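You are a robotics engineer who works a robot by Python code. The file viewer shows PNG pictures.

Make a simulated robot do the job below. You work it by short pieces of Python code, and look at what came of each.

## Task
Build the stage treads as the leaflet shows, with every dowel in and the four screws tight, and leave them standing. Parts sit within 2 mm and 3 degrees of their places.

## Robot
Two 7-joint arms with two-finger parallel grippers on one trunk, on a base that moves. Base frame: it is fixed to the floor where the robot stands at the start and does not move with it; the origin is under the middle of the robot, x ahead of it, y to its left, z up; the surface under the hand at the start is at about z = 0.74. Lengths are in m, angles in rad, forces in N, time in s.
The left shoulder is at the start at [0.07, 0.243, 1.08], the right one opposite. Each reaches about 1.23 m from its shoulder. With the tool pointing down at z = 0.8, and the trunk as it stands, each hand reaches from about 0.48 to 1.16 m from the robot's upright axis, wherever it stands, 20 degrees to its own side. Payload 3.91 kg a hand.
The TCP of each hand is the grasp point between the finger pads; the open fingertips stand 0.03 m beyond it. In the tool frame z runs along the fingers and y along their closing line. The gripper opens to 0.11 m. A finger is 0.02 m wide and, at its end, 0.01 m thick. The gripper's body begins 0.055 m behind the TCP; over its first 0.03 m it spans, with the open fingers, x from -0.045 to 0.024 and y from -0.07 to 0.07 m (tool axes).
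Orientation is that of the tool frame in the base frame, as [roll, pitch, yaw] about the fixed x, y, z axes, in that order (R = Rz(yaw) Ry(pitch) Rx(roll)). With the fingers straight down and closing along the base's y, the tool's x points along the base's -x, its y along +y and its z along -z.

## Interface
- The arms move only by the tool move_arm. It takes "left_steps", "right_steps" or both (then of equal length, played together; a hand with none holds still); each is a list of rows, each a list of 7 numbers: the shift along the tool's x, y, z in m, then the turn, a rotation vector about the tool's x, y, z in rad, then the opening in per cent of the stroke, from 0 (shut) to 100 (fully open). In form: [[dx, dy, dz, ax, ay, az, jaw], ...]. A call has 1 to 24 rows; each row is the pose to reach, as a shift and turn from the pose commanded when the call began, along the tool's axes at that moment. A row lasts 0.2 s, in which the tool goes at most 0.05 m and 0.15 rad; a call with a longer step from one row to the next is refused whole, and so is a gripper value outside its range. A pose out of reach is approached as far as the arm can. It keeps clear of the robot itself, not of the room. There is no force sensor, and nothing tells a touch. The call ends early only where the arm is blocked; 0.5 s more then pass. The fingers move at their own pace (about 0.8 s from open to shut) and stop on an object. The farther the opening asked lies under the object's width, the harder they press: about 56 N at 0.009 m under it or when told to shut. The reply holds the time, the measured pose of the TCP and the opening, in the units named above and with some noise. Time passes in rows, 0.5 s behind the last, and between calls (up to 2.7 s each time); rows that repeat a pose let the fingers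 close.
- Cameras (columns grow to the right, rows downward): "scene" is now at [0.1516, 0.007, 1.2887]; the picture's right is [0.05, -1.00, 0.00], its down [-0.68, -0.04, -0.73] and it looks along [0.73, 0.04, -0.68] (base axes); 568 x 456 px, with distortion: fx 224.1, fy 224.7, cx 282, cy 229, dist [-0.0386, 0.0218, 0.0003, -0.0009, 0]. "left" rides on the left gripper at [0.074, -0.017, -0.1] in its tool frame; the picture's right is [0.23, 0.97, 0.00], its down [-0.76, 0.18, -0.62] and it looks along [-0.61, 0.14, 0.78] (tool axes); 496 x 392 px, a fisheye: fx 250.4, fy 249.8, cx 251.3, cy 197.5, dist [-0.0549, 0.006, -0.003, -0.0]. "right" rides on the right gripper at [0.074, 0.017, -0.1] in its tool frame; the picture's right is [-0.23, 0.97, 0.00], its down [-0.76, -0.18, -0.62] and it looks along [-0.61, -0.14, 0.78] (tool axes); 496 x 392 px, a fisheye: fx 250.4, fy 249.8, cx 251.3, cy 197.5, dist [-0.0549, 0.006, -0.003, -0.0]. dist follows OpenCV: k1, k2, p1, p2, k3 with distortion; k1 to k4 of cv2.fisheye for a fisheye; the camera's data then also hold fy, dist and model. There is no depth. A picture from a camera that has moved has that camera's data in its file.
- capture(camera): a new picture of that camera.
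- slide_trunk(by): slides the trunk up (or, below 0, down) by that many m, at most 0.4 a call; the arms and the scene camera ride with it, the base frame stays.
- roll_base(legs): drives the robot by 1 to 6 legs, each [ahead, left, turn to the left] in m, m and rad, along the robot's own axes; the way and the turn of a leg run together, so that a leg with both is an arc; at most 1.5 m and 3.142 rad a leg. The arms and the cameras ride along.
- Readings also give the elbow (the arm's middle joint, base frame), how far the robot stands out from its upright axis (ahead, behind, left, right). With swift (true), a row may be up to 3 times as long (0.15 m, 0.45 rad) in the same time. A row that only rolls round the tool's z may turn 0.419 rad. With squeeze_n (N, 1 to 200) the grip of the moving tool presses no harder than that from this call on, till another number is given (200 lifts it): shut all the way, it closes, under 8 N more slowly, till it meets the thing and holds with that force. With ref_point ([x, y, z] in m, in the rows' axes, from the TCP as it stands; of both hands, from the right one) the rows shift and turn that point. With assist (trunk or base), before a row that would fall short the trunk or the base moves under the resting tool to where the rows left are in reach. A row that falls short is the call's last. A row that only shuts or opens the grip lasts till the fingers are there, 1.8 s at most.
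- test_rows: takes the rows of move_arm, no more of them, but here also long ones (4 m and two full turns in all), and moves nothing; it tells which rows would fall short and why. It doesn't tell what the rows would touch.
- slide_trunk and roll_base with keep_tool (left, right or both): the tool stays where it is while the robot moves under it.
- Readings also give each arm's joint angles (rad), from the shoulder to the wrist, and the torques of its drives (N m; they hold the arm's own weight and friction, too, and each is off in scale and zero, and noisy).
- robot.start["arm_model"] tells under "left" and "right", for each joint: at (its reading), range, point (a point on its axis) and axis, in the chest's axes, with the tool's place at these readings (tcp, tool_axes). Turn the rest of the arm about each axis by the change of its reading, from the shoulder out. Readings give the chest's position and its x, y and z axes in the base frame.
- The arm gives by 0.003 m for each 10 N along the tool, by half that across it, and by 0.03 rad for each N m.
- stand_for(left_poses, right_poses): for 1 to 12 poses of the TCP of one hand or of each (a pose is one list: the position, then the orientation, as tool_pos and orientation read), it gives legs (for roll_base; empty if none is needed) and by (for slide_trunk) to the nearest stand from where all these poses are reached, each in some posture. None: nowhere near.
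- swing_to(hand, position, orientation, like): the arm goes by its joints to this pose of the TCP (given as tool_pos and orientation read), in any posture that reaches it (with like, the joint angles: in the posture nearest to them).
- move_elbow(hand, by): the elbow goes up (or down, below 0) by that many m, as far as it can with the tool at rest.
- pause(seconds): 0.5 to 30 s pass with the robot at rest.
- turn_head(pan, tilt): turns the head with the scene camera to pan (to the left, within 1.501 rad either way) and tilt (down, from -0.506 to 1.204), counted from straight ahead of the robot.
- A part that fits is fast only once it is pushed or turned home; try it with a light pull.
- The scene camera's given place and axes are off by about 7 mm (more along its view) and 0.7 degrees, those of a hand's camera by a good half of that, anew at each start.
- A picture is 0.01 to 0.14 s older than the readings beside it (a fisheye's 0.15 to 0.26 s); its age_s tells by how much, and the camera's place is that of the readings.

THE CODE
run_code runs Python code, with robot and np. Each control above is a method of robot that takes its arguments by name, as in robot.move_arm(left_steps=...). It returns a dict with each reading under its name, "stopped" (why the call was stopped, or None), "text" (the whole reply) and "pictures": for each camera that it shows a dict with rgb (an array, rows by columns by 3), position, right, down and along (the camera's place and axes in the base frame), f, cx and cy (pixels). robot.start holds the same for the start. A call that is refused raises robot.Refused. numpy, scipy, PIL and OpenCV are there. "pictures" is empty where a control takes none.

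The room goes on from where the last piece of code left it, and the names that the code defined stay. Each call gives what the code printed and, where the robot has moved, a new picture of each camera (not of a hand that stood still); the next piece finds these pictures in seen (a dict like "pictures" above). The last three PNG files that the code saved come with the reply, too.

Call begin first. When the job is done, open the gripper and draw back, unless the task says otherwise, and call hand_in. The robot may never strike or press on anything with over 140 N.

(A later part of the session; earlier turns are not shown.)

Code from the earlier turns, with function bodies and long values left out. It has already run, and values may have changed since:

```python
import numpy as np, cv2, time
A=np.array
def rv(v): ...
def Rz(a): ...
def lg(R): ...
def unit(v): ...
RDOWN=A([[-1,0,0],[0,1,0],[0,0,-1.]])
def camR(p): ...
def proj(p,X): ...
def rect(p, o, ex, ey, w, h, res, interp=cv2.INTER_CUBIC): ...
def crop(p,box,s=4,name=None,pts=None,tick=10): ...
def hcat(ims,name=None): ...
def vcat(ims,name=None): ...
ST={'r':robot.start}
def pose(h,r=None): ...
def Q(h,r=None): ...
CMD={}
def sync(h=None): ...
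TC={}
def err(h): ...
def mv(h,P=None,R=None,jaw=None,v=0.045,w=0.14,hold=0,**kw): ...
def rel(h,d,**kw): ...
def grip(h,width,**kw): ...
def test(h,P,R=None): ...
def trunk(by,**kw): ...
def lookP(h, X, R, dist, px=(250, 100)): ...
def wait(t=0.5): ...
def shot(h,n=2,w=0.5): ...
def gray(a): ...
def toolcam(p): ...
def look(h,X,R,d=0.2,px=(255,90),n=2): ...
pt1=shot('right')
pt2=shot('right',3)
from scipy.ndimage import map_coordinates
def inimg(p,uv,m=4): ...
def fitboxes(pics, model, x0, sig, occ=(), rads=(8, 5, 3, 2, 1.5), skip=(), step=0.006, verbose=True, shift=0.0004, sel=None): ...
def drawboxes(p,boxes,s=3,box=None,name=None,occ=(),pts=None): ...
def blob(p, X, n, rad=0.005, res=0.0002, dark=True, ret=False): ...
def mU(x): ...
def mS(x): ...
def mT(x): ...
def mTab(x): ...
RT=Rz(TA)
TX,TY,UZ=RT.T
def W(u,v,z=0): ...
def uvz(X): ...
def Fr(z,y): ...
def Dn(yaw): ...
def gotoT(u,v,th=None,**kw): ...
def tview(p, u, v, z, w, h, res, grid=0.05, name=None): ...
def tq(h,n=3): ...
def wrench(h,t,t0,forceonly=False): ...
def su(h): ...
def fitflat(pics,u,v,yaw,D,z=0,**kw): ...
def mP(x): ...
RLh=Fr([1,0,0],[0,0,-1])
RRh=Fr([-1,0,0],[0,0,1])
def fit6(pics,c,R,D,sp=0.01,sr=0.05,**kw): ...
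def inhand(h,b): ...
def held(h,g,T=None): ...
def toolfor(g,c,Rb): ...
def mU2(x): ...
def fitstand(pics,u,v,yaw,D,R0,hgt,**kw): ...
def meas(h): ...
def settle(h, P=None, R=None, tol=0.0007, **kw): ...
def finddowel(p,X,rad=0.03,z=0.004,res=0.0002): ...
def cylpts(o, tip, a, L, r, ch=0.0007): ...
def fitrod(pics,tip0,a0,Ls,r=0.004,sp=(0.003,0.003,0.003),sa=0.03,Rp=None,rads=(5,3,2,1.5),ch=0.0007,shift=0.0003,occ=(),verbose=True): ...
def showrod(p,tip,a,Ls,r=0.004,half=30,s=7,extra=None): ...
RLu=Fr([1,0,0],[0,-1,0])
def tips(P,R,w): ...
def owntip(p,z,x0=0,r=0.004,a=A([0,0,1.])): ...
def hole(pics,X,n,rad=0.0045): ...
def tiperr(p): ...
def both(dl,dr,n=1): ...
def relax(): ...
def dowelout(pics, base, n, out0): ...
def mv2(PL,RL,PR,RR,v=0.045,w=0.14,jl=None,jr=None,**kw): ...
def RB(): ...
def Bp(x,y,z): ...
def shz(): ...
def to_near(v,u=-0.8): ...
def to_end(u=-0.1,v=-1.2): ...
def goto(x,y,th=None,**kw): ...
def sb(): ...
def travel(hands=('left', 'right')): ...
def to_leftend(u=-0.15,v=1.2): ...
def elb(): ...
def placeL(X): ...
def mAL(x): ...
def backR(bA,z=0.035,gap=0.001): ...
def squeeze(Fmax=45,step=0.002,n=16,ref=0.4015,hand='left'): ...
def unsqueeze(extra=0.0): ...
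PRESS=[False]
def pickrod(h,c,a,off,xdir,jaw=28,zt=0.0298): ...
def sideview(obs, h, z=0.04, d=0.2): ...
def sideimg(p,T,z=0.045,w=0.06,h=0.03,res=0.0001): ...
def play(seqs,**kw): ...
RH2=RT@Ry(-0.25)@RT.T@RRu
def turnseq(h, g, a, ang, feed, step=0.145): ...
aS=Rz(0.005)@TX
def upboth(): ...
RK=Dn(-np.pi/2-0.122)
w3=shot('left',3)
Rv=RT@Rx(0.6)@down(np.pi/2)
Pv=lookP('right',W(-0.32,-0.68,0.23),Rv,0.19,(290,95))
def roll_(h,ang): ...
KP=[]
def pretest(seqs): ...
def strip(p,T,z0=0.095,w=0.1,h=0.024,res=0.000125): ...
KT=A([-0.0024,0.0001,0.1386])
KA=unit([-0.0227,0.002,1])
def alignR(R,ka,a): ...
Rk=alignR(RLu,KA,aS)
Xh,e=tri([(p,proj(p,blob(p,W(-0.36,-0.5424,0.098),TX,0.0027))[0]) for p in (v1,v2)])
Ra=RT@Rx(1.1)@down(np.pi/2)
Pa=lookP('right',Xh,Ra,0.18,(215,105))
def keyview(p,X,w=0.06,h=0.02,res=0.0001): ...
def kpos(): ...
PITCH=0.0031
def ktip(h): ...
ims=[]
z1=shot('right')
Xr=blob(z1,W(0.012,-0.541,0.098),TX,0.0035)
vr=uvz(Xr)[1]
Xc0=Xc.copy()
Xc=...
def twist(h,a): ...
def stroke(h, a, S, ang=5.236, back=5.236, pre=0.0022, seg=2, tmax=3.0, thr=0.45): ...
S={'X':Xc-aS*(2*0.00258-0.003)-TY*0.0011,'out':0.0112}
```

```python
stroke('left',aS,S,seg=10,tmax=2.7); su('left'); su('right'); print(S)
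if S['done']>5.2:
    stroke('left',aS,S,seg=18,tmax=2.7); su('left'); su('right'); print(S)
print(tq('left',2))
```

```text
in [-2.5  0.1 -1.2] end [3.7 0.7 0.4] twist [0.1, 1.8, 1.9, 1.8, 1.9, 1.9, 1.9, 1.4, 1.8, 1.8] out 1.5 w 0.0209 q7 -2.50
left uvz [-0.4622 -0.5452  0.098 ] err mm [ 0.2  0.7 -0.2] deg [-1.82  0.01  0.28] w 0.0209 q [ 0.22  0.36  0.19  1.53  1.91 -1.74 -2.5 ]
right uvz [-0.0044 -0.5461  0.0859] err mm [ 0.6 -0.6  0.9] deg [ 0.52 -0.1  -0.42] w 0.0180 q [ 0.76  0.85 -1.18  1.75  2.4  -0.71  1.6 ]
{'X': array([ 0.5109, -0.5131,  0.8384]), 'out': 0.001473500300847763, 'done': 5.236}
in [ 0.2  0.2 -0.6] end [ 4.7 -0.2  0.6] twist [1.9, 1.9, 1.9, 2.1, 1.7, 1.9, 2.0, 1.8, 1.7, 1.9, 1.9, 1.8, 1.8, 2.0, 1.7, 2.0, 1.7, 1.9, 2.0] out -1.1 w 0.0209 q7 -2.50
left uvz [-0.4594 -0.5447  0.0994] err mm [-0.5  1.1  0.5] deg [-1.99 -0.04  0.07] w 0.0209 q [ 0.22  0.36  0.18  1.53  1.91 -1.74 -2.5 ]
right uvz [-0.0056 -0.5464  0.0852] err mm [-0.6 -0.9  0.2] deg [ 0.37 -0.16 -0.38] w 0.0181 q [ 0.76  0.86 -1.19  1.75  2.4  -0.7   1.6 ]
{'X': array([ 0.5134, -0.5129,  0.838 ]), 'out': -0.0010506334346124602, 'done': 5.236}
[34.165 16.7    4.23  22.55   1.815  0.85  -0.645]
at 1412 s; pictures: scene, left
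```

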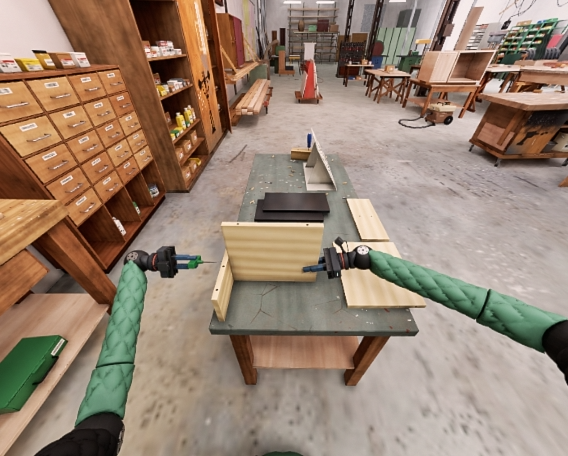

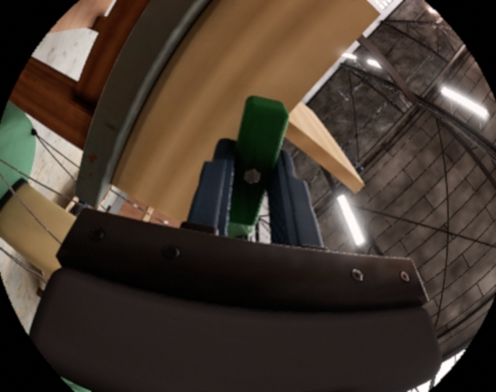

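```python
def keyout(h,a,d=0.03):
    P0,R0=CMD[h]; R1=rv(-a*0.07)@R0; C0=P0+R0@KT
    play({h:[(C0-R1@KT,R1,0)]+[(C0-a*d*k/6-R1@KT,R1,0) for k in range(1,7)]}); return R0
Rend=keyout('left',aS)
roll_('left',-4.2); su('left')
mv('left',W(-0.36,-0.61,0.06)-Rk@KT,Rk); x1=shot('left',3); mv('left',W(-0.36,-0.47,0.06)-Rk@KT,Rk); x2=shot('left',3); x3=shot('right')
x=fitboxes([x1,x2,x3],mAL,[-0.149,-0.544,-0.01,-0.32,-0.547,0.0665,0,0,0.0],[.004,.004,.02,.004,.003,.001,.005,.02,.03],rads=(6,4,3,2,1.5)); print(x)
Xs=W(x[3]-0.009,x[4]+0.0053,0.098)
hcat([crop(p,np.r_[proj(p,Xs)[0]-20,proj(p,Xs)[0]+20],11,pts=proj(p,[Xs-TX*s for s in (0,0.005)])) for p in (x1,x2)]+[drawboxes(x3,mAL(x),2,box=(100,0,400,230))],'a.png');
```

```text
left uvz [-0.489  -0.5444  0.0991] err mm [-0.1  1.6  0.2] deg [-0.11 -0.15  0.1 ] w 0.0209 q [ 0.31  0.88 -0.44  1.49  2.5  -1.34  1.4 ]
n 588 med|r| 0.22 inl 0.87 shifts mm [ 0.1 -0.2 -0.4 -0.   0.1  0.1  0.   0.1  0.2]
[-0.1465 -0.5448 -0.0011 -0.3168 -0.5489  0.0661 -0.0014 -0.0048  0.0038]
at 1420 s; pictures: scene, left, a.png
```

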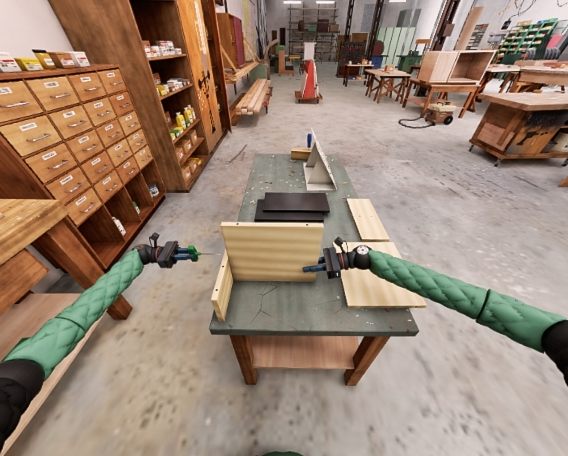

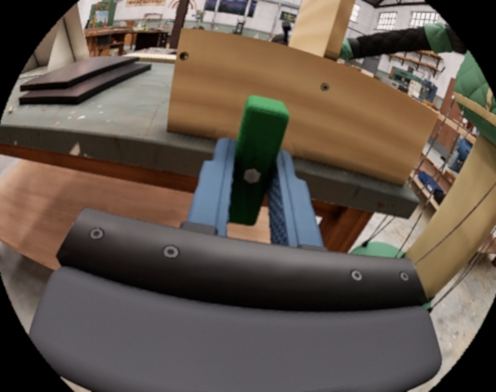

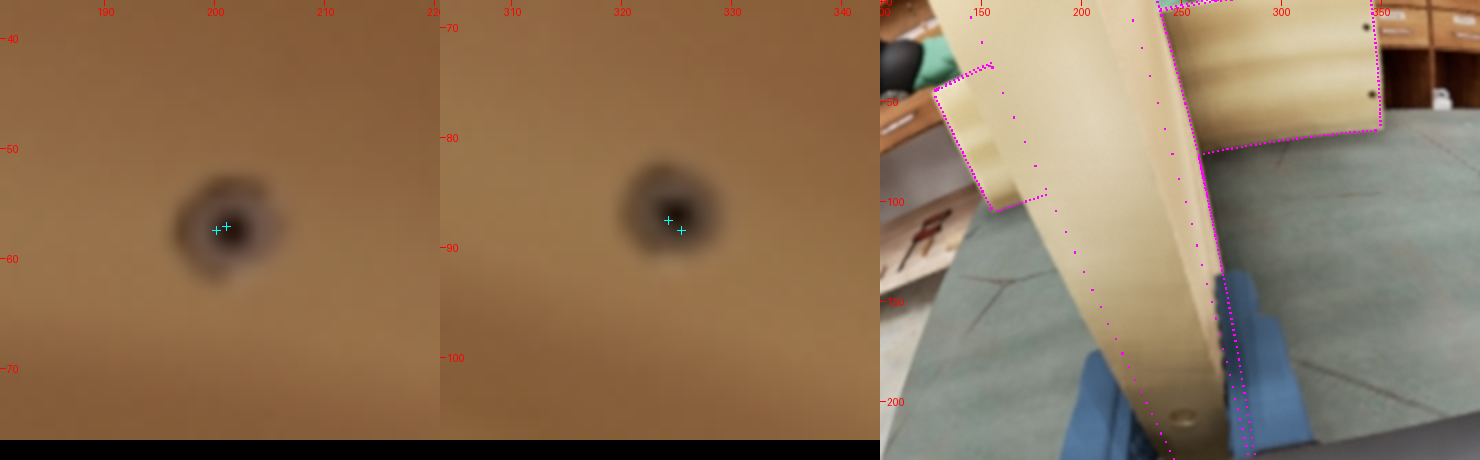

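```python
mv('left',W(-0.47,-0.5437,0.098)-Rk@KT,Rk)
grip('right',0.05); rel('right',TX*0.08+UZ*0.03,v=0.02); mv('right',W(0.17,-0.62,0.25),RRh,jaw=0); mv('right',W(0.15,-0.68,0.37),Dn(np.pi/2)); mv('right',W(-0.3,-0.72,0.37))
Rc=Rz(-0.55)@Ra; Pc=lookP('right',Xs,Rc,0.17,(215,110)); print(uvz(Pc),uvz(Pc+Rc@TC['right'][0]))
mv('right',W(-0.40,-0.66,0.22),Ra); print(test('right',Pc,Rc))
mv('right',Pa+TX*0.005,Ra); y3=shot('right',4); print(unit(y3['position']-Xs)@RT)
c=proj(y3,Xs)[0]; crop(y3,np.r_[c-15,c+15],14,'a.png',pts=proj(y3,[Xs-TX*s for s in (-0.002,0,0.002)]));
```

```text
[-0.3633 -0.568   0.1498] [-0.4414 -0.6641  0.1295]
every row is in reach
[-0.3448 -0.9154  0.2077]
at 1437 s; pictures: scene, right, left, a.png
```

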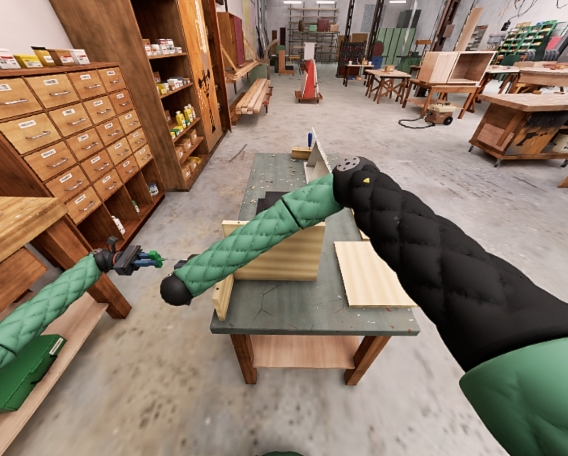

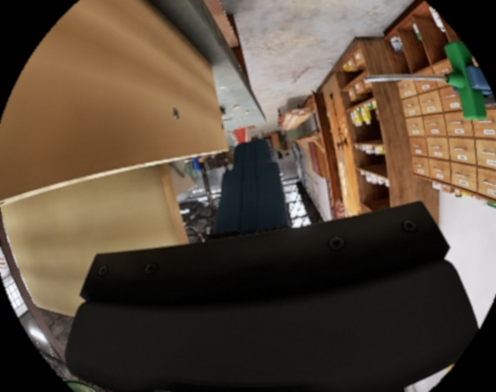

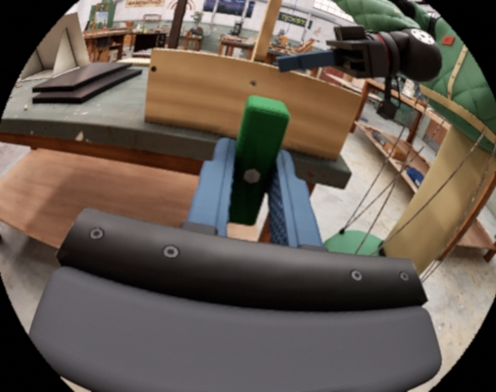

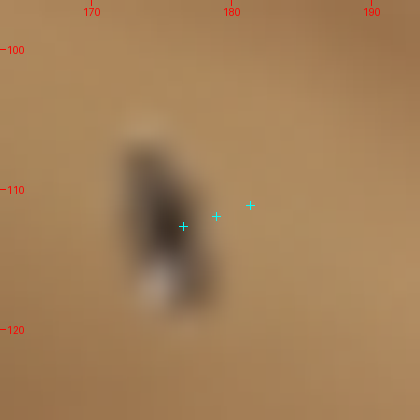

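```python
mv('right',W(-0.39,-0.68,0.24)); mv('right',W(-0.3,-0.72,0.36),Dn(np.pi/2)); mv('right',W(0.15,-0.66,0.36)); mv('right',W(0.17,-0.6,0.2),RRh,jaw=50); mv('right',W(0.10,-0.545,0.11),RH2)
z1=shot('right'); Xr=blob(z1,W(0.017,-0.545,0.098),TX,0.0035); print(uvz(Xr))
vr=uvz(Xr)[1]; settle('right',W(0.055,vr,0.09),jaw=35); mv('right',W(0.0,vr,0.085),v=0.01); grip('right',0); su('right')
mv('left',W(-0.36,-0.61,0.06)-Rk@KT,Rk); x1=shot('left',3); mv('left',W(-0.36,-0.47,0.06)-Rk@KT,Rk); x2=shot('left',3)
print([uvz(blob(p,W(-0.3235,-0.5437,0.098),TX,0.0027)) for p in (x1,x2)],uvz(S['X']))
mv('left',S['X']-aS*0.03-Rk@KT,Rk); roll_('left',4.2); mv('left',S['X']-aS*0.01-Rend@KT,Rend); su('left')
stroke('left',aS,S,seg=24,tmax=2.7); su('left'); su('right'); print(S['done'],tq('left',2))
```

```text
[ 0.017  -0.5467  0.0979]
right uvz [ 0.0015 -0.5469  0.0872] err mm [ 1.5 -0.2  2.2] deg [ 0.26  0.01 -0.22] w 0.0177 q [ 0.76  0.87 -1.18  1.75  2.4  -0.72  1.6 ]
[array([-0.3235, -0.544 ,  0.0974]), array([-0.3235, -0.5457,  0.0976])] [-0.3225 -0.5438  0.0978]
left uvz [-0.4707 -0.5456  0.099 ] err mm [ 0.4 -0.4  0.7] deg [ 0.02 -0.14 -0.04] w 0.0208 q [ 0.23  0.37  0.19  1.52  1.92 -1.75 -2.53]
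in [-1.7 -0.5 -1. ] end [ 0.5 -1.1  0.8] twist [0.1, 0.1, 0.2, 0.0, -0.0, 0.1] out -1.1 w 0.0208 q7 -2.52
left uvz [-0.4611 -0.5466  0.0987] err mm [-1.2  0.2  0.9] deg [-0.1  -0.09 -0.06] w 0.0208 q [ 0.23  0.33  0.21  1.53  1.89 -1.77 -2.52]
right uvz [ 0.0031 -0.5463  0.0863] err mm [3.1 0.4 1.3] deg [ 0.28 -0.1  -0.17] w 0.0178 q [ 0.76  0.87 -1.18  1.75  2.4  -0.72  1.6 ]
5.236 [31.315 14.04   1.6   21.335  0.81   0.995  0.28 ]
at 1492 s; pictures: scene, right, left
```

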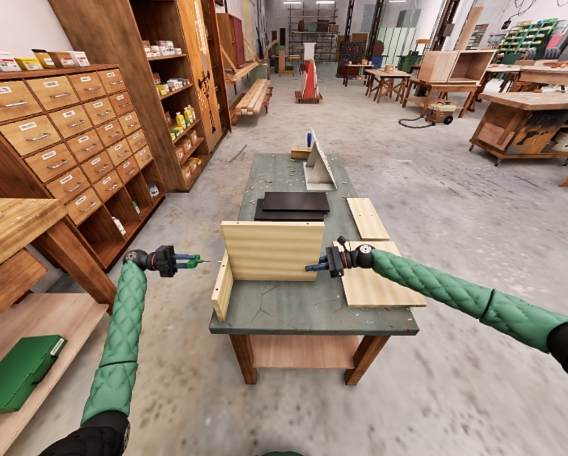

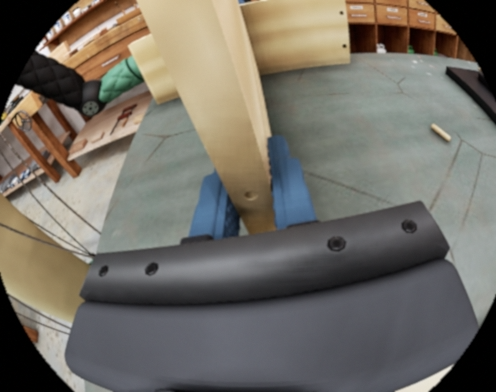

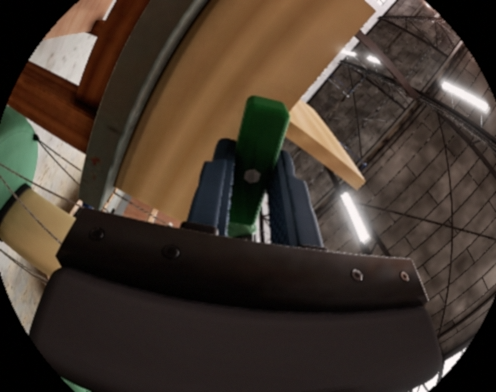

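```python
S['X']=W(-0.319,-0.5442,0.0982)
stroke('left',aS,S,seg=24,tmax=2.7); su('left'); su('right'); print(S['done'],tq('left',2))
```

```text
in [-4.2 -0.7 -0.1] end [ 0.7 -1.3  0. ] twist [0.0, -0.1, 0.3, 3.3] out -1.4 w 0.0207 q7 -1.11
left uvz [-0.4575 -0.5446  0.0989] err mm [-0.2  1.3  0.8] deg [-3.28  0.02 -0.38] w 0.0207 q [ 0.22  0.46  0.07  1.52  2.   -1.67 -1.11]
right uvz [ 0.0025 -0.5472  0.0855] err mm [ 2.5 -0.5  0.5] deg [ 0.29 -0.1  -0.11] w 0.0178 q [ 0.76  0.87 -1.18  1.75  2.4  -0.72  1.6 ]
3.8400000000000003 [32.87  18.695  7.515 21.465  0.85   1.135 -1.385]
at 1515 s; pictures: scene, left
```

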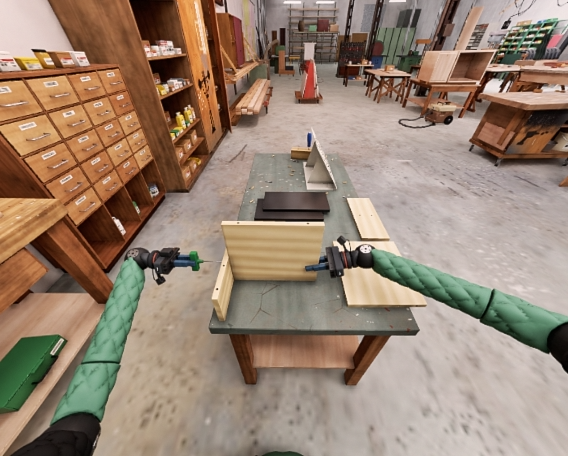

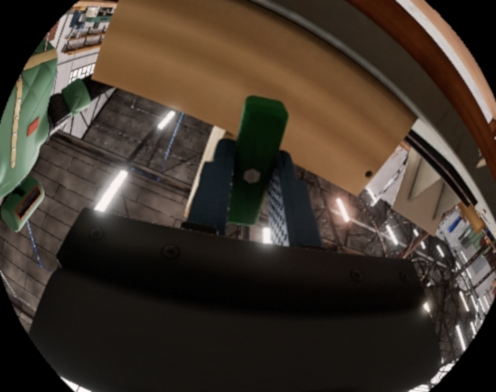

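```python
def snug(h,a,n=8,d=0.03,tmax=4.6):
    R0=meas(h)[1]; out=[]
    for i in range(n):
        play({h:turnseq(h,KT,a,d,0)}); r=wait(); R=meas(h)[1]; t=twist(h,a)
        out.append((round(float(np.degrees(lg(R@R0.T)@a)),1),round(t,1),r[h+'_joint torques'][6],r[h+'_gripper_width']))
        if t>tmax or r[h+'_gripper_width']>0.024: break
    print(*out,sep='\n')
PRESS[0]=True
snug('left',aS); su('right')
```

```text
(1.6, 3.1, -1.57, 0.0211)
(3.0, 3.5, -1.36, 0.0212)
(4.9, 3.5, -1.77, 0.0211)
(6.5, 3.5, -1.45, 0.0213)
(7.9, 3.8, -1.69, 0.0216)
(9.6, 3.9, -1.67, 0.0219)
(11.4, 3.6, -1.75, 0.0223)
(13.3, 3.5, -1.59, 0.0223)
right uvz [ 0.0023 -0.5471  0.0855] err mm [ 2.3 -0.5  0.5] deg [ 0.32 -0.04 -0.16] w 0.0178 q [ 0.76  0.87 -1.18  1.75  2.4  -0.72  1.6 ]
at 1522 s; pictures: scene, left
```

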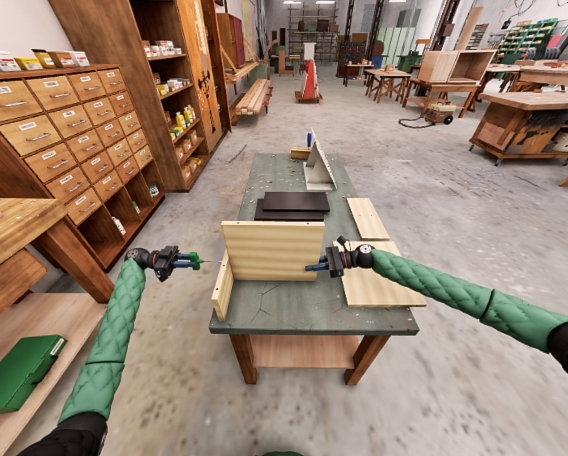

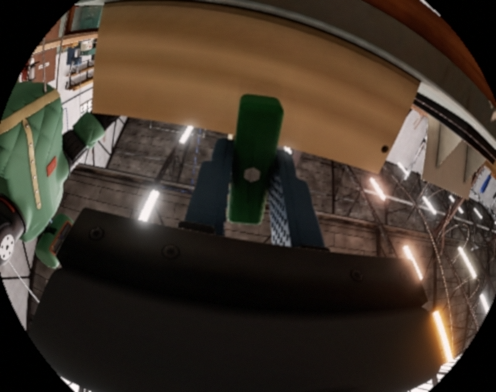

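```python
def handleang(p):
    q=toolcam(p); im=rect(q,[0,0,0.009],[0,1,0],[-1,0,0],0.06,0.1,0.0002).astype(np.float32)
    g=(im[...,1]-np.maximum(im[...,0],im[...,2]))/(im[...,1]+8); m=np.clip((g-0.12)/0.1,0,1); ys=[];xs=[]
    for r in list(range(100,150))+list(range(350,400)):
        w=m[r]; 
        if w.sum()>40: ys.append((w*(np.arange(300)-150)).sum()/w.sum()*0.0002); xs.append(-(r-250)*0.0002)
    k=np.polyfit(xs,ys,1); return np.degrees(np.arctan(k[0]))
h0=handleang(x1); print('free',h0,handleang(x2))
def snug(h,a,n=8,d=0.04,tmax=5.0,R0=None):
    R0=meas(h)[1] if R0 is None else R0; sg=np.sign(CMD[h][1][:,2]@a)
    for i in range(n):
        if i or d==0: play({h:turnseq(h,KT,a,d,0)})
        t7=tq(h,2)[6]; p=shot(h,2,0); R=p['T'][1]; t=twist(h,a); ha=np.degrees(lg(R@R0.T)@a); s=(handleang(p)-h0)*sg
        print('hand %.1f slip %.1f key %.1f twist %.1f t7 %.2f w %.4f'%(ha,s,ha+s,t,t7,ST['r'][h+'_gripper_width']))
        if t>tmax: break
Rs0=meas('left')[1]; snug('left',aS,9,R0=Rs0); su('right')
```

```text
free -3.056378999120212 -2.8454600453349452
hand -0.1 slip -2.7 key -2.7 twist 3.5 t7 -1.73 w 0.0232
hand 2.5 slip -3.2 key -0.7 twist 3.3 t7 -1.55 w 0.0231
hand 4.4 slip -4.7 key -0.3 twist 3.7 t7 -1.67 w 0.0234
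hand 6.5 slip -6.4 key 0.1 twist 3.8 t7 -1.84 w 0.0240
hand 8.7 slip -7.4 key 1.3 twist 4.0 t7 -1.90 w 0.0246
hand 11.0 slip -8.5 key 2.5 twist 4.0 t7 -1.87 w 0.0250
hand 13.4 slip -9.4 key 4.0 twist 3.9 t7 -1.96 w 0.0256
hand 15.5 slip -10.6 key 4.9 twist 4.1 t7 -1.88 w 0.0259
hand 17.3 slip -12.0 key 5.3 twist 4.5 t7 -2.31 w 0.0267
right uvz [ 0.0029 -0.5469  0.0871] err mm [ 2.9 -0.2  2.1] deg [ 0.33  0.02 -0.16] w 0.0178 q [ 0.76  0.87 -1.18  1.75  2.4  -0.72  1.6 ]
at 1535 s; pictures: scene, left
```

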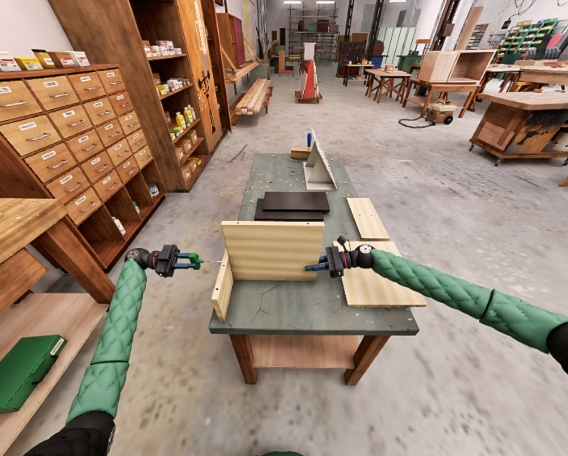

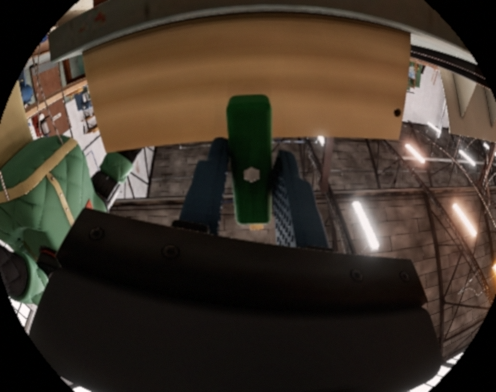

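```python
snug('left',aS,8,R0=Rs0,tmax=5.4); su('right')
```

```text
hand 18.0 slip -11.9 key 6.1 twist 3.8 t7 -1.78 w 0.0266
hand 19.9 slip -12.5 key 7.3 twist 4.2 t7 -1.96 w 0.0270
hand 22.1 slip -13.6 key 8.6 twist 4.3 t7 -2.19 w 0.0274
hand 23.9 slip -14.4 key 9.5 twist 4.9 t7 -2.47 w 0.0278
hand 26.4 slip -15.5 key 10.9 twist 4.6 t7 -2.31 w 0.0283
hand 28.9 slip -18.2 key 10.7 twist 4.5 t7 -2.14 w 0.0283
hand 30.8 slip -19.0 key 11.8 twist 4.7 t7 -2.56 w 0.0289
hand 32.8 slip -17.5 key 15.3 twist 5.1 t7 -2.62 w 0.0292
right uvz [ 0.0026 -0.547   0.0872] err mm [ 2.6 -0.3  2.2] deg [ 0.53  0.02 -0.25] w 0.0177 q [ 0.76  0.87 -1.18  1.75  2.4  -0.72  1.6 ]
at 1547 s; pictures: scene, left
```

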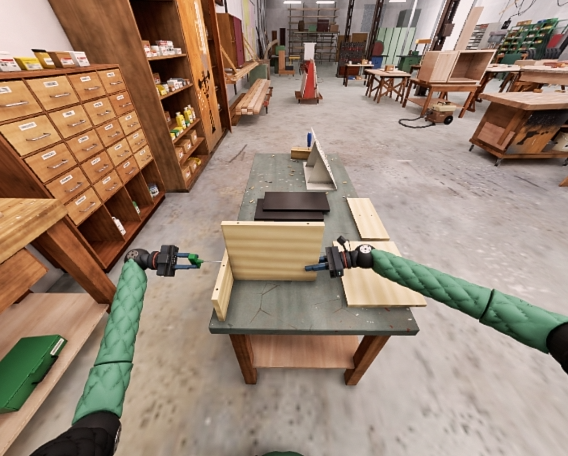

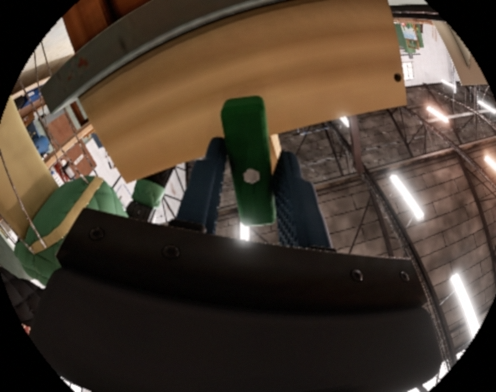

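```python
play({'left':turnseq('left',KT,aS,-0.41,0,0.07)}); su('left'); print(handleang(shot('left')))
PRESS[0]=False
keyout('left',aS,0.04); su('left')
a_=lg(CMD['left'][1].T@RLu)[2]; q7=Q('left')[6]; roll_('left',q7-1.45); mv('left',None,RLu); su('left')
p=shot('left',3); print(handleang(p)); hcat([crop(x1,(200,80,310,240),3),crop(p,(200,80,310,240),3)],'a.png')
grip('right',0.05); rel('right',TX*0.08+UZ*0.03,v=0.02)
```

```text
left uvz [-0.4565 -0.5456  0.0981] err mm [ 0.8  0.5 -0.1] deg [-1.41 -0.16 -0.13] w 0.0210 q [ 0.22  0.4   0.13  1.53  1.95 -1.71 -1.55]
-3.3113313322364806
left uvz [-0.4969 -0.5435  0.0986] err mm [0.4 2.8 0.4] deg [ 0.08 -0.32  0.01] w 0.0210 q [ 0.24  0.44  0.15  1.48  1.99 -1.75 -1.53]
left uvz [-0.495  -0.5443  0.0979] err mm [ 2.3  2.  -0.3] deg [-0.01 -0.1  -0.01] w 0.0210 q [ 0.28  0.83 -0.35  1.47  2.44 -1.42  1.52]
-3.851588446394258
at 1558 s; pictures: scene, right, left, a.png
```

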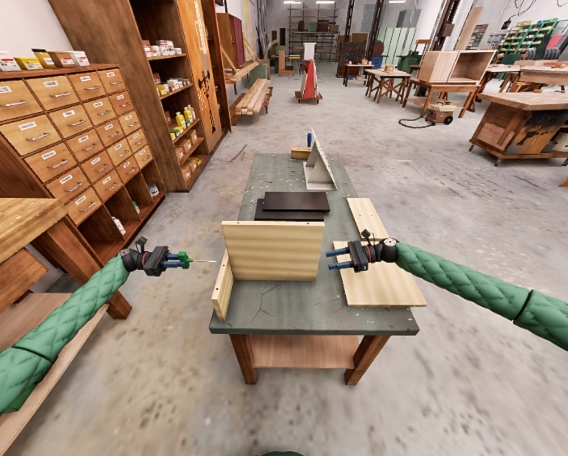

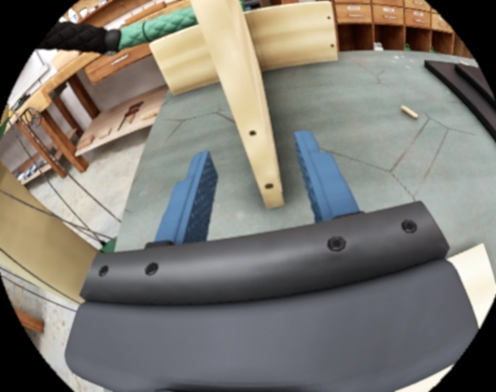

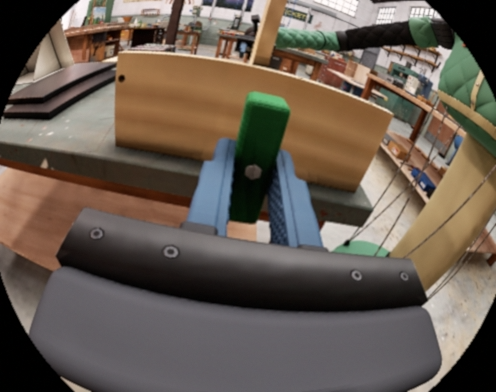

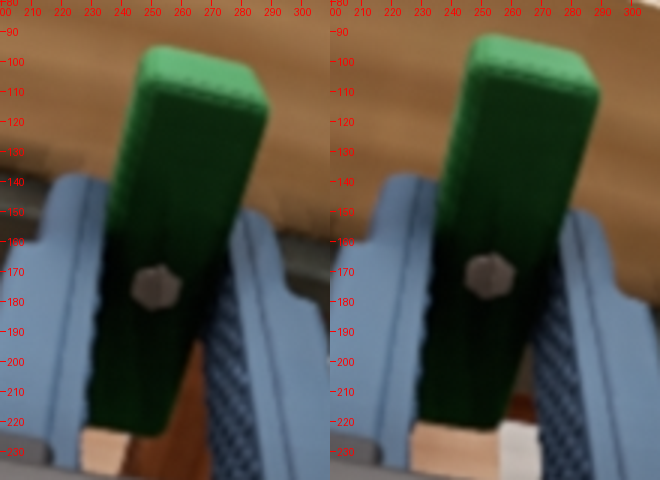

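```python
def intool(p,T):
    q={k:v for k,v in p.items() if k not in ('occ',)}; P,R=T; q['position']=R.T@(p['position']-P); q['right'],q['down'],q['along']=(R.T@camR(p)).T; return q
def fitkey(KP,kt=None):
    pics=[intool(p,T) for T,p in KP]; best=None; kt=KT if kt is None else kt
    # coarse: the shaft is a thin bright/dark ridge; search the tip's offset
    def score(t):
        sc=0; b=A([0.0,0,0.02]); a=unit(t-b)
        for q in pics:
            X,N=cylpts(q['position'],t,a,0.05,0.0022,0.0003); g=cv2.GaussianBlur(gray(q['rgb']),(0,0),0.5) if '_g' not in q else q['_g']; q['_g']=g
            u1=proj(q,X[:-9]-N[:-9]*0.0007); u2=proj(q,X[:-9]+N[:-9]*0.0007); d=map_coordinates(g,u1[:,::-1].T,order=1)-map_coordinates(g,u2[:,::-1].T,order=1)
            sc+=np.sqrt(np.abs(d[0::2]).mean()*np.abs(d[1::2]).mean())
        return sc
    c=[(score(A([x,y,kt[2]])),x,y) for x in np.arange(-0.012,0.0121,0.001) for y in np.arange(-0.002,0.0021,0.001)]; _,x,y=max(c)
    t0=A([x,y,kt[2]]); t,a=fitrod(pics,t0,unit(t0-[0,0,0.02]),0.075,r=0.0022,ch=0.0003,sp=(0.002,0.002,0.004),sa=0.02,rads=(2.5,2,1.5),shift=0.0006)
    return t,a,pics
def measkey(h,rolls=(-1.0,1.57,1.57,1.57)):
    global KT,KA
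    o='right' if h=='left' else 'left'; KP=[]
    for a in rolls:
        roll_(h,a); wait(); T=meas(h); KP.append((T,shot(o,2,0)))
    roll_(h,-sum(rolls)); KT,KA,pics=fitkey(KP); print('KT',KT,'KA',KA)
    return hcat([showrod(q,KT,KA,0.075,0.0022,half=55,s=3) for q in pics])
mv('left',W(-0.52,-0.62,0.23),RLu); mv('left',W(-0.42,-0.68,0.23))
mv('right',W(0.17,-0.62,0.25),RRh,jaw=100); mv('right',W(0.15,-0.68,0.37),Dn(np.pi/2)); mv('right',W(-0.05,-0.72,0.38),Rv); mv('right',Pv,Rv)
print(fitkey(KP)[:2])
measkey('left').save('a.png')
```

```text
rod n [154, 155, 147, 99] med 0.14 d mm [ 0.12 -0.2  -0.34] dr 0.10 shift [-0.2 -0.5 -0.6 -0.2  0.6  0.2  0.3  0.2  0.3  0.1 -0.4  0.1]
(array([-0.0019, -0.0012,  0.1383]), array([-0.0226,  0.0023,  0.9997]))
rod n [148, 89, 143, 155] med 0.10 d mm [-2.27  0.02 -0.27] dr 0.04 shift [ 0.6 -0.1 -0.3 -0.2  0.4 -0.2 -0.6 -0.   0.  -0.  -0.3  0.4]
KT [-0.0033  0.      0.1383] KA [-0.0509  0.0009  0.9987]
at 1579 s; pictures: scene, right, left, a.png
```

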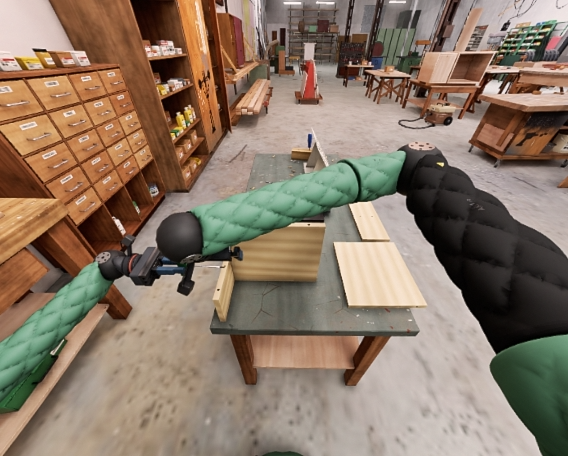

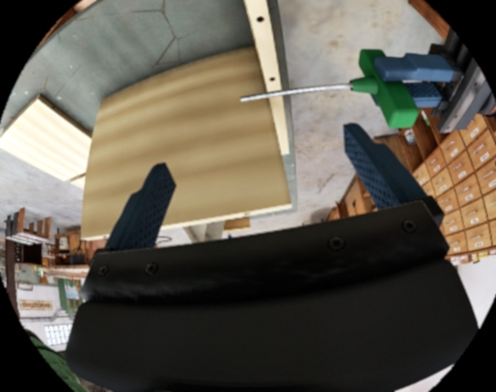

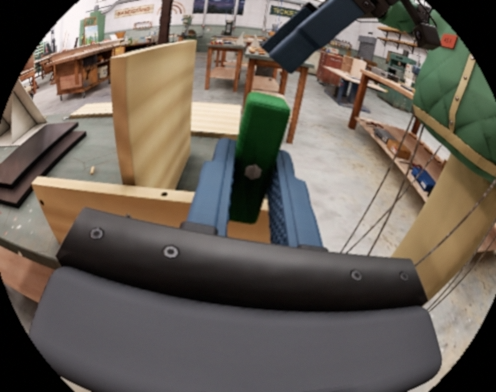

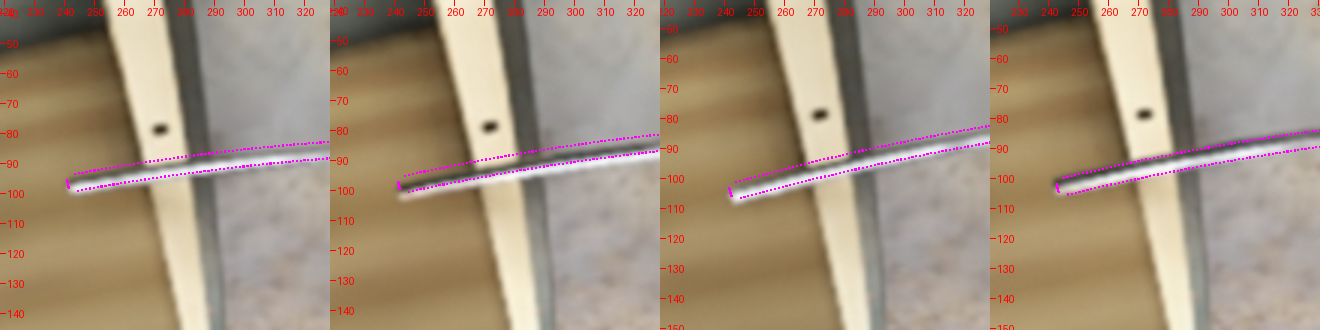

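```python
def fitkey(KP):
    rows=[]; ends=[]; res=0.0002; z0=0.105
    for T,p in KP:
        P,R=T; a=R[:,2]; c=P+a*z0; e=unit(np.cross(a,p['position']-c)); im=rect(p,c,a,e,0.1,0.036,res).astype(np.float32); s=im[...,0]-im[...,2]; et=R.T@e; ny,nx=s.shape
        y=(np.arange(ny)-ny/2)*res; zz=z0+(np.arange(nx)-nx/2)*res; loc=[]
        for z in np.arange(0.066,0.131,0.008):
            pr=s[:,np.abs(zz-z)<0.004].mean(1); k=np.argmin(cv2.blur(pr[None],(15,1))[0]); m=(np.abs(y-y[k])>0.005)&(np.abs(y-y[k])<0.008)
            bg=np.polyval(np.polyfit(y[m],pr[m],1),y); al=np.clip(1-pr/bg-0.15,0,1)*(np.abs(y-y[k])<0.005)
            if bg[k]>25 and 0.002<al.sum()*res<0.0065: loc.append((z,(al*y).sum()/al.sum()))
        if len(loc)<3: continue
        loc=A(loc); k=np.polyfit(loc[:,0],loc[:,1],1); rows+=[(et[0],et[1],z,o) for z,o in loc]
        line=map_coordinates(s,[np.polyval(k,zz)/res+ny/2,np.arange(nx)],order=1); lo=np.median(line[(zz>0.115)&(zz<0.128)]); hi=np.median(line[zz>0.148]); ends.append(zz[(zz>0.12)&(line<(lo+hi)/2)].max())
    r=A(rows); zt=float(np.median(ends)); dz=r[:,2]-zt; M=np.c_[r[:,0],r[:,1],r[:,0]*dz,r[:,1]*dz,np.ones(len(r)),dz]; x=np.linalg.lstsq(M,r[:,3],rcond=None)[0]
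    print('key n',len(r),'res mm %.2f'%((M@x-r[:,3]).std()*1000),'ends',np.round(ends,4),'bias',x[4:].round(4))
    return A([x[0],x[1],zt]),unit([x[2],x[3],1])
def measkey(h,rolls=(-1.0,1.57,1.57,1.57)):
    global KT,KA,KP
    o='right' if h=='left' else 'left'; KP=[]
    for a in rolls:
        roll_(h,a); wait(); T=meas(h); KP.append((T,shot(o,2,0)))
    roll_(h,-sum(rolls)); KT,KA=fitkey(KP); print('KT',KT,'KA',KA)
    return vcat([strip(p,T) for T,p in KP])
both(TX*0.075,TX*0.075,3)
measkey('left').save('a.png')
```

```text
key n 36 res mm 0.13 ends [0.1404 0.1394 0.1392 0.1388] bias [-0.0016  0.0038]
KT [-0.0025 -0.0002  0.1393] KA [-0.0542  0.0033  0.9985]
at 1589 s; pictures: scene, right, left, a.png
```

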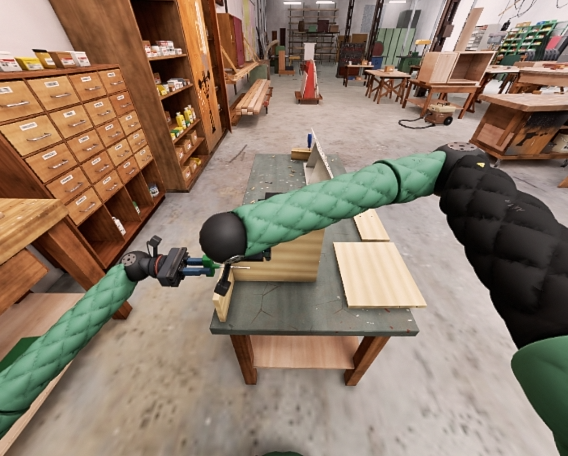

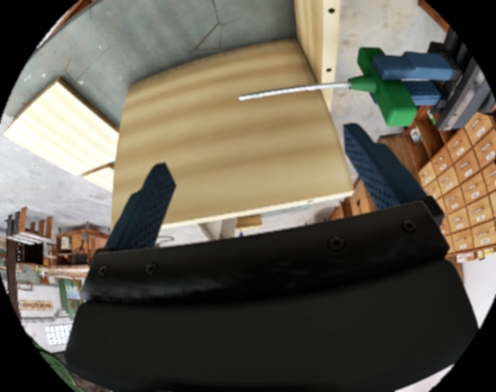

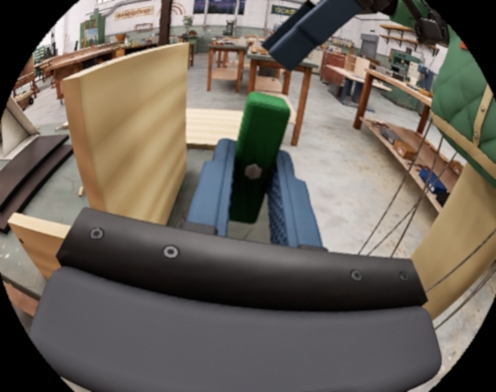

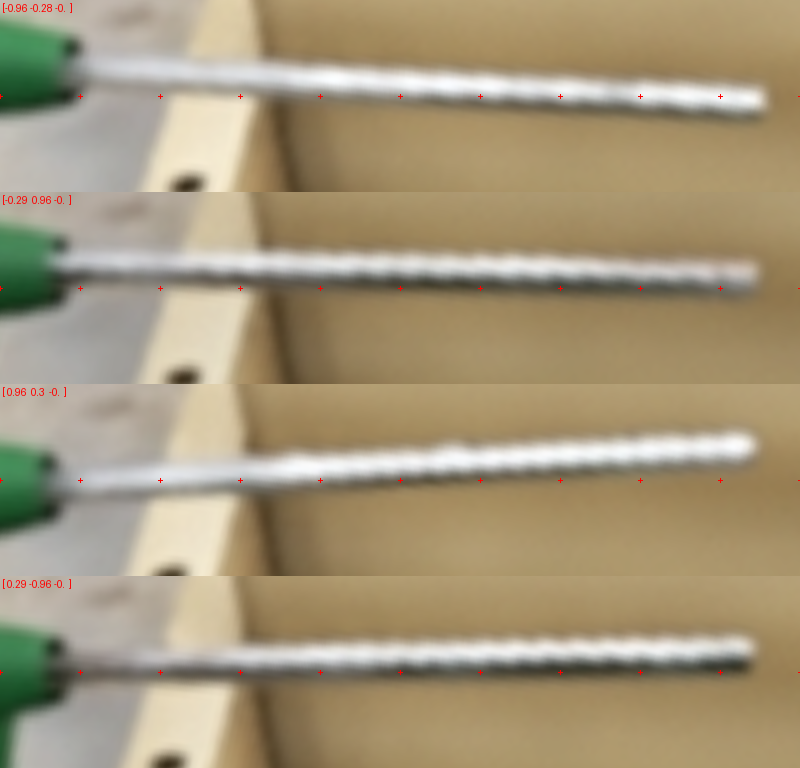

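```python
def unmeas():
    mv('right',W(-0.05,-0.72,0.38)); mv('right',W(0.15,-0.66,0.4),Dn(np.pi/2))
    mv('left',W(-0.5,-0.66,0.33),RLh); mv('left',W(-0.46,-0.62,0.42),Dn(np.pi/2))
def travelkey(h='left'):
    for k in ('left','right'): mv(k,Bp(0.6,0.3 if k=='left' else -0.3,0.45 if k==h else 0.38),RB()@RDOWN)
    trunk(1.42-shz()); print('hands z',uvz(pose('left')[0])[2],uvz(pose('right')[0])[2]); elb()
unmeas(); travelkey(); to_near(0.45); sb(); trunk(-0.08)
def keyhole():
    Rr=alignR(RK,KA,-UZ); mv('left',W(-0.1,0.66,0.36),Rr); pics=[]
    for du in (-0.045,0.035):
        mv('left',W(0.0044+du,0.658+0.01,0.115)-Rr@KT+UZ*(0.0 if du<0 else 0.0),Rr); pics.append(shot('left'))
    return Rr,pics
Rr=alignR(RK,KA,-UZ); mv('left',W(-0.1,0.66,0.36),Rr); mv('left',W(-0.04,0.658,0.115)-Rr@KT,Rr); w4=shot('left')
KH=blob(w4,W(0.0044,0.658,0.071),UZ,0.005); print(uvz(KH),uvz(blob(w3,W(0.0044,0.658,0.071),UZ,0.005)))
tview(w4,0.02,0.658,0.071,0.14,0.08,0.00025,0.02,'a.png');
```

```text
hands z 0.6292 0.5585
elbows [-0.8  -0.9   0.64] [ 0.61 -0.92  0.71] [0.667, 0.27, 0.795, 0.8]
base uv [-0.795  0.448] th 0.006 shz 1.421
[0.0022 0.6551 0.071 ] [0.0039 0.6532 0.071 ]
at 1628 s; pictures: scene, right, left, a.png
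```

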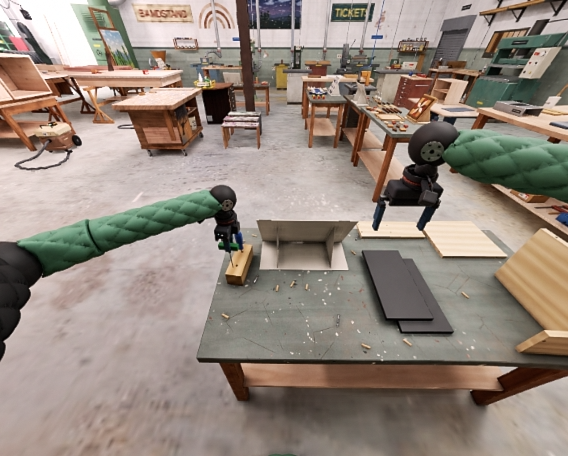

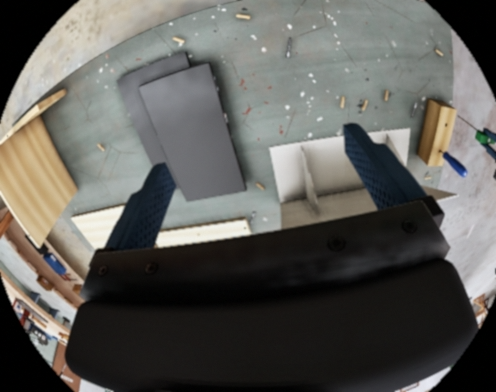

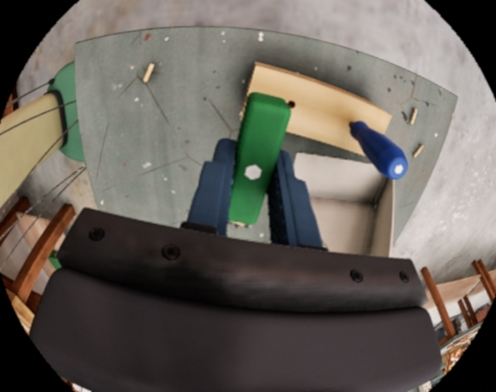

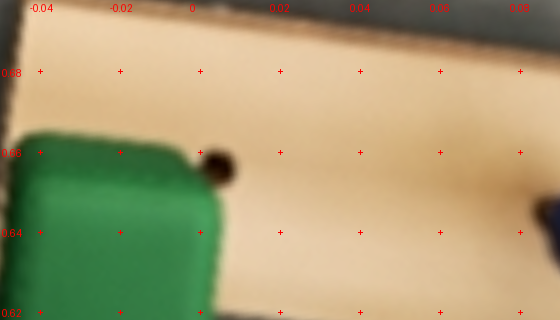

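```python
KH=W(0.0043,0.657,0.071)
def keyback(h='left'):
    Rr=alignR(RK,KA,-UZ); settle(h,KH+UZ*0.012-Rr@KT,Rr)
    for z in (-0.005,-0.03,-0.06):
        mv(h,KH+UZ*z-Rr@KT,v=0.006); e=err(h)[0]@RT; print(z,e.round(1))
        if e[2]>3.2: rel(h,UZ*0.02); raise RuntimeError('key blocked')
    mv(h,KH-UZ*0.0655-Rr@KT,v=0.003); su(h); grip(h,0.042); rel(h,UZ*0.04,v=0.01); rel(h,UZ*0.1)
keyback(); w5=shot('left'); print(uvz(blob(w5,W(0.003,0.658,0.1358),UZ,0.005,dark=False)))
mv('left',W(-0.2,0.7,0.36)); mv('left',Bp(0.6,0.3,0.37),RB()@RDOWN)
mv('right',W(-0.21,0.237,0.25),Dn(0),jaw=100)
s4=look('right',W(-0.21,0.237,0.004),Dn(0),0.17,(250,100),3); su('right')
tview(s4,-0.21,0.237,0.004,0.08,0.05,0.00015,0.01,'a.png');
```

```text
-0.005 [ 1.8  1.5 -0. ]
Traceback (most recent call last):
  File "code116", line 9, in <module>
    keyback(); w5=shot('left'); print(uvz(blob(w5,W(0.003,0.658,0.1358),UZ,0.005,dark=False)))
    ~~~~~~~^^
  File "code116", line 6, in keyback
    mv(h,KH+UZ*z-Rr@KT,v=0.006); e=err(h)[0]@RT; print(z,e.round(1))
    ~~^^^^^^^^^^^^^^^^^^^^^^^^^
  File "code87", line 20, in play
    sync(h); raise RuntimeError('%s off by %.0f mm %.2f rad'%(h,e*1000,a))
             ^^^^^^^^^^^^^^^^^^^^^^^^^^^^^^^^^^^^^^^^^^^^^^^^^^^^^^^^^^^^^
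RuntimeError: left off by 24 mm 0.02 rad
at 1634 s; pictures: scene, left
```

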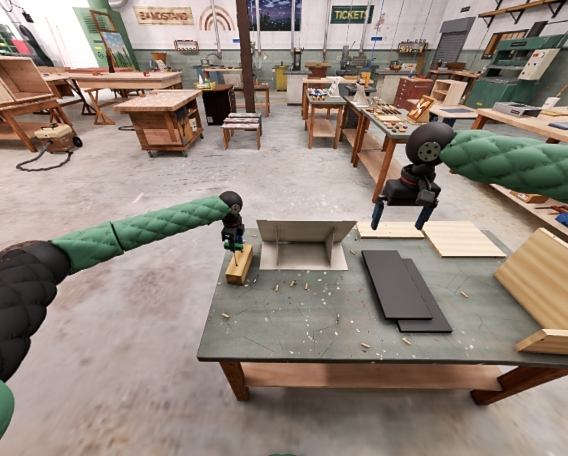

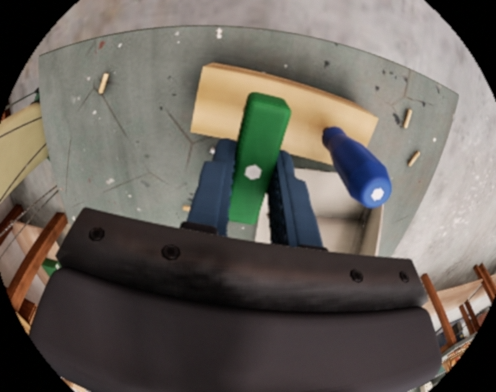

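```python
print(uvz(ktip('left')))
PRESS[0]=True; rel('left',UZ*0.05,v=0.015); PRESS[0]=False; wait(); sync('left'); su('left')
pics=[]
for du,dv in ((-0.06,0.0),(-0.065,-0.04),(0.05,0.0)):
    if du>0: rel('left',UZ*0.06)
    mv('left',W(0.004+du,0.657+dv,0.10 if du<0 else 0.17)-Rr@KT,Rr); pics.append(shot('left'))
hcat([tview(p,0.004,0.657,0.066,0.06,0.06,0.0002,0.01) for p in pics+[pt1,pt2]],'a.png');
```

```text
[0.0072 0.6577 0.0651]
left uvz [0.0048 0.6521 0.2315] err mm [0. 0. 0.] deg [0. 0. 0.] w 0.0207 q [ 1.2   0.72 -1.39  1.69  1.24 -1.57 -0.76]
at 1641 s; pictures: scene, left, a.png
```

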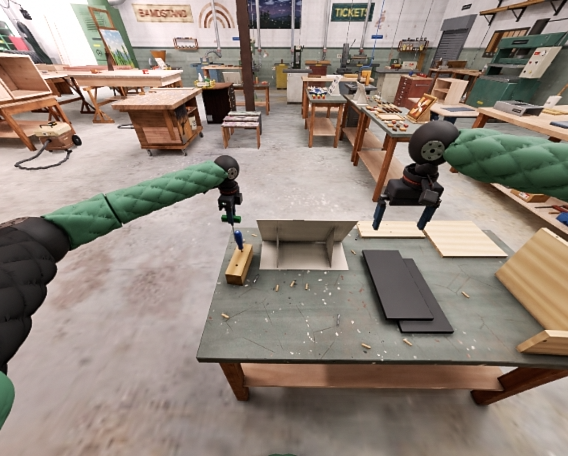

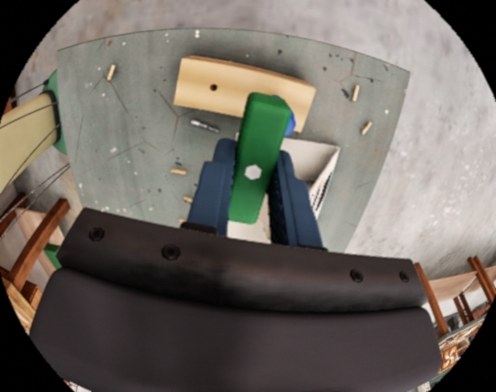

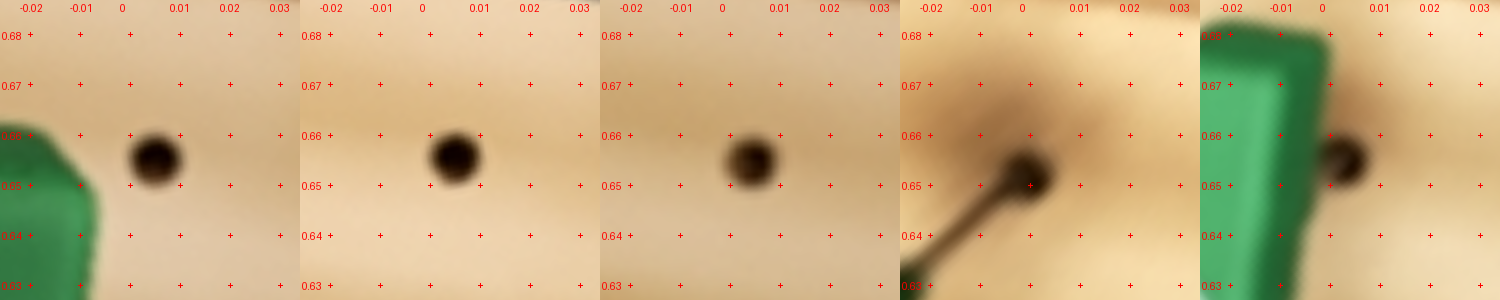

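```python
KH=W(0.0045,0.6557,0.069)
def keyback(h='left',RKh=None):
    Rr=alignR(RK if RKh is None else RKh,KA,-UZ); mv(h,KH+UZ*0.02-Rr@KT,Rr); settle(h,KH+UZ*0.006-Rr@KT,Rr)
    for k in range(3):
        e=ktip(h)-KH; e[2]=0
        if np.linalg.norm(e)<0.0008: break
        rel(h,-e,hold=1)
    z=0.006
    while z>-0.062:
        d=0.004 if z>-0.014 else min(0.008,z+0.0625); z-=d; rel(h,-UZ*d,v=0.004); e=err(h)[0]@RT
        if e[2]>3.2 and z>-0.06: rel(h,UZ*0.02); raise RuntimeError('key blocked at %.3f %s'%(z,uvz(ktip(h))))
    print('tip',uvz(ktip(h))); su(h); grip(h,0.042); rel(h,UZ*0.04,v=0.01); rel(h,UZ*0.1)
mv('left',W(-0.02,0.657,0.17)-Rr@KT)
keyback(); w5=shot('left'); print(uvz(blob(w5,W(0.003,0.658,0.1358),UZ,0.005,dark=False)))
mv('left',W(-0.2,0.7,0.36)); mv('left',Bp(0.6,0.3,0.37),RB()@RDOWN)
mv('right',W(-0.21,0.237,0.25),Dn(0),jaw=100)
s4=look('right',W(-0.21,0.237,0.004),Dn(0),0.17,(250,100),3); su('right')
tview(s4,-0.21,0.237,0.004,0.08,0.05,0.00015,0.01,'a.png');
```

```text
tip [0.0061 0.6572 0.0081]
left uvz [0.0061 0.6533 0.1468] err mm [1.  1.3 0.6] deg [-0.16  0.21  0.11] w 0.0207 q [ 1.12  0.7  -1.41  1.62  1.18 -1.48 -0.78]
[0.006  0.6564 0.1358]
right uvz [-0.1813  0.2337  0.0648] err mm [ 0.8  1.5 -2.3] deg [-0.03 -0.    0.23] w 0.1099 q [ 1.19  0.88 -1.81  1.97  1.1  -1.19  1.22]
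at 1668 s; pictures: scene, right, left, a.png
```

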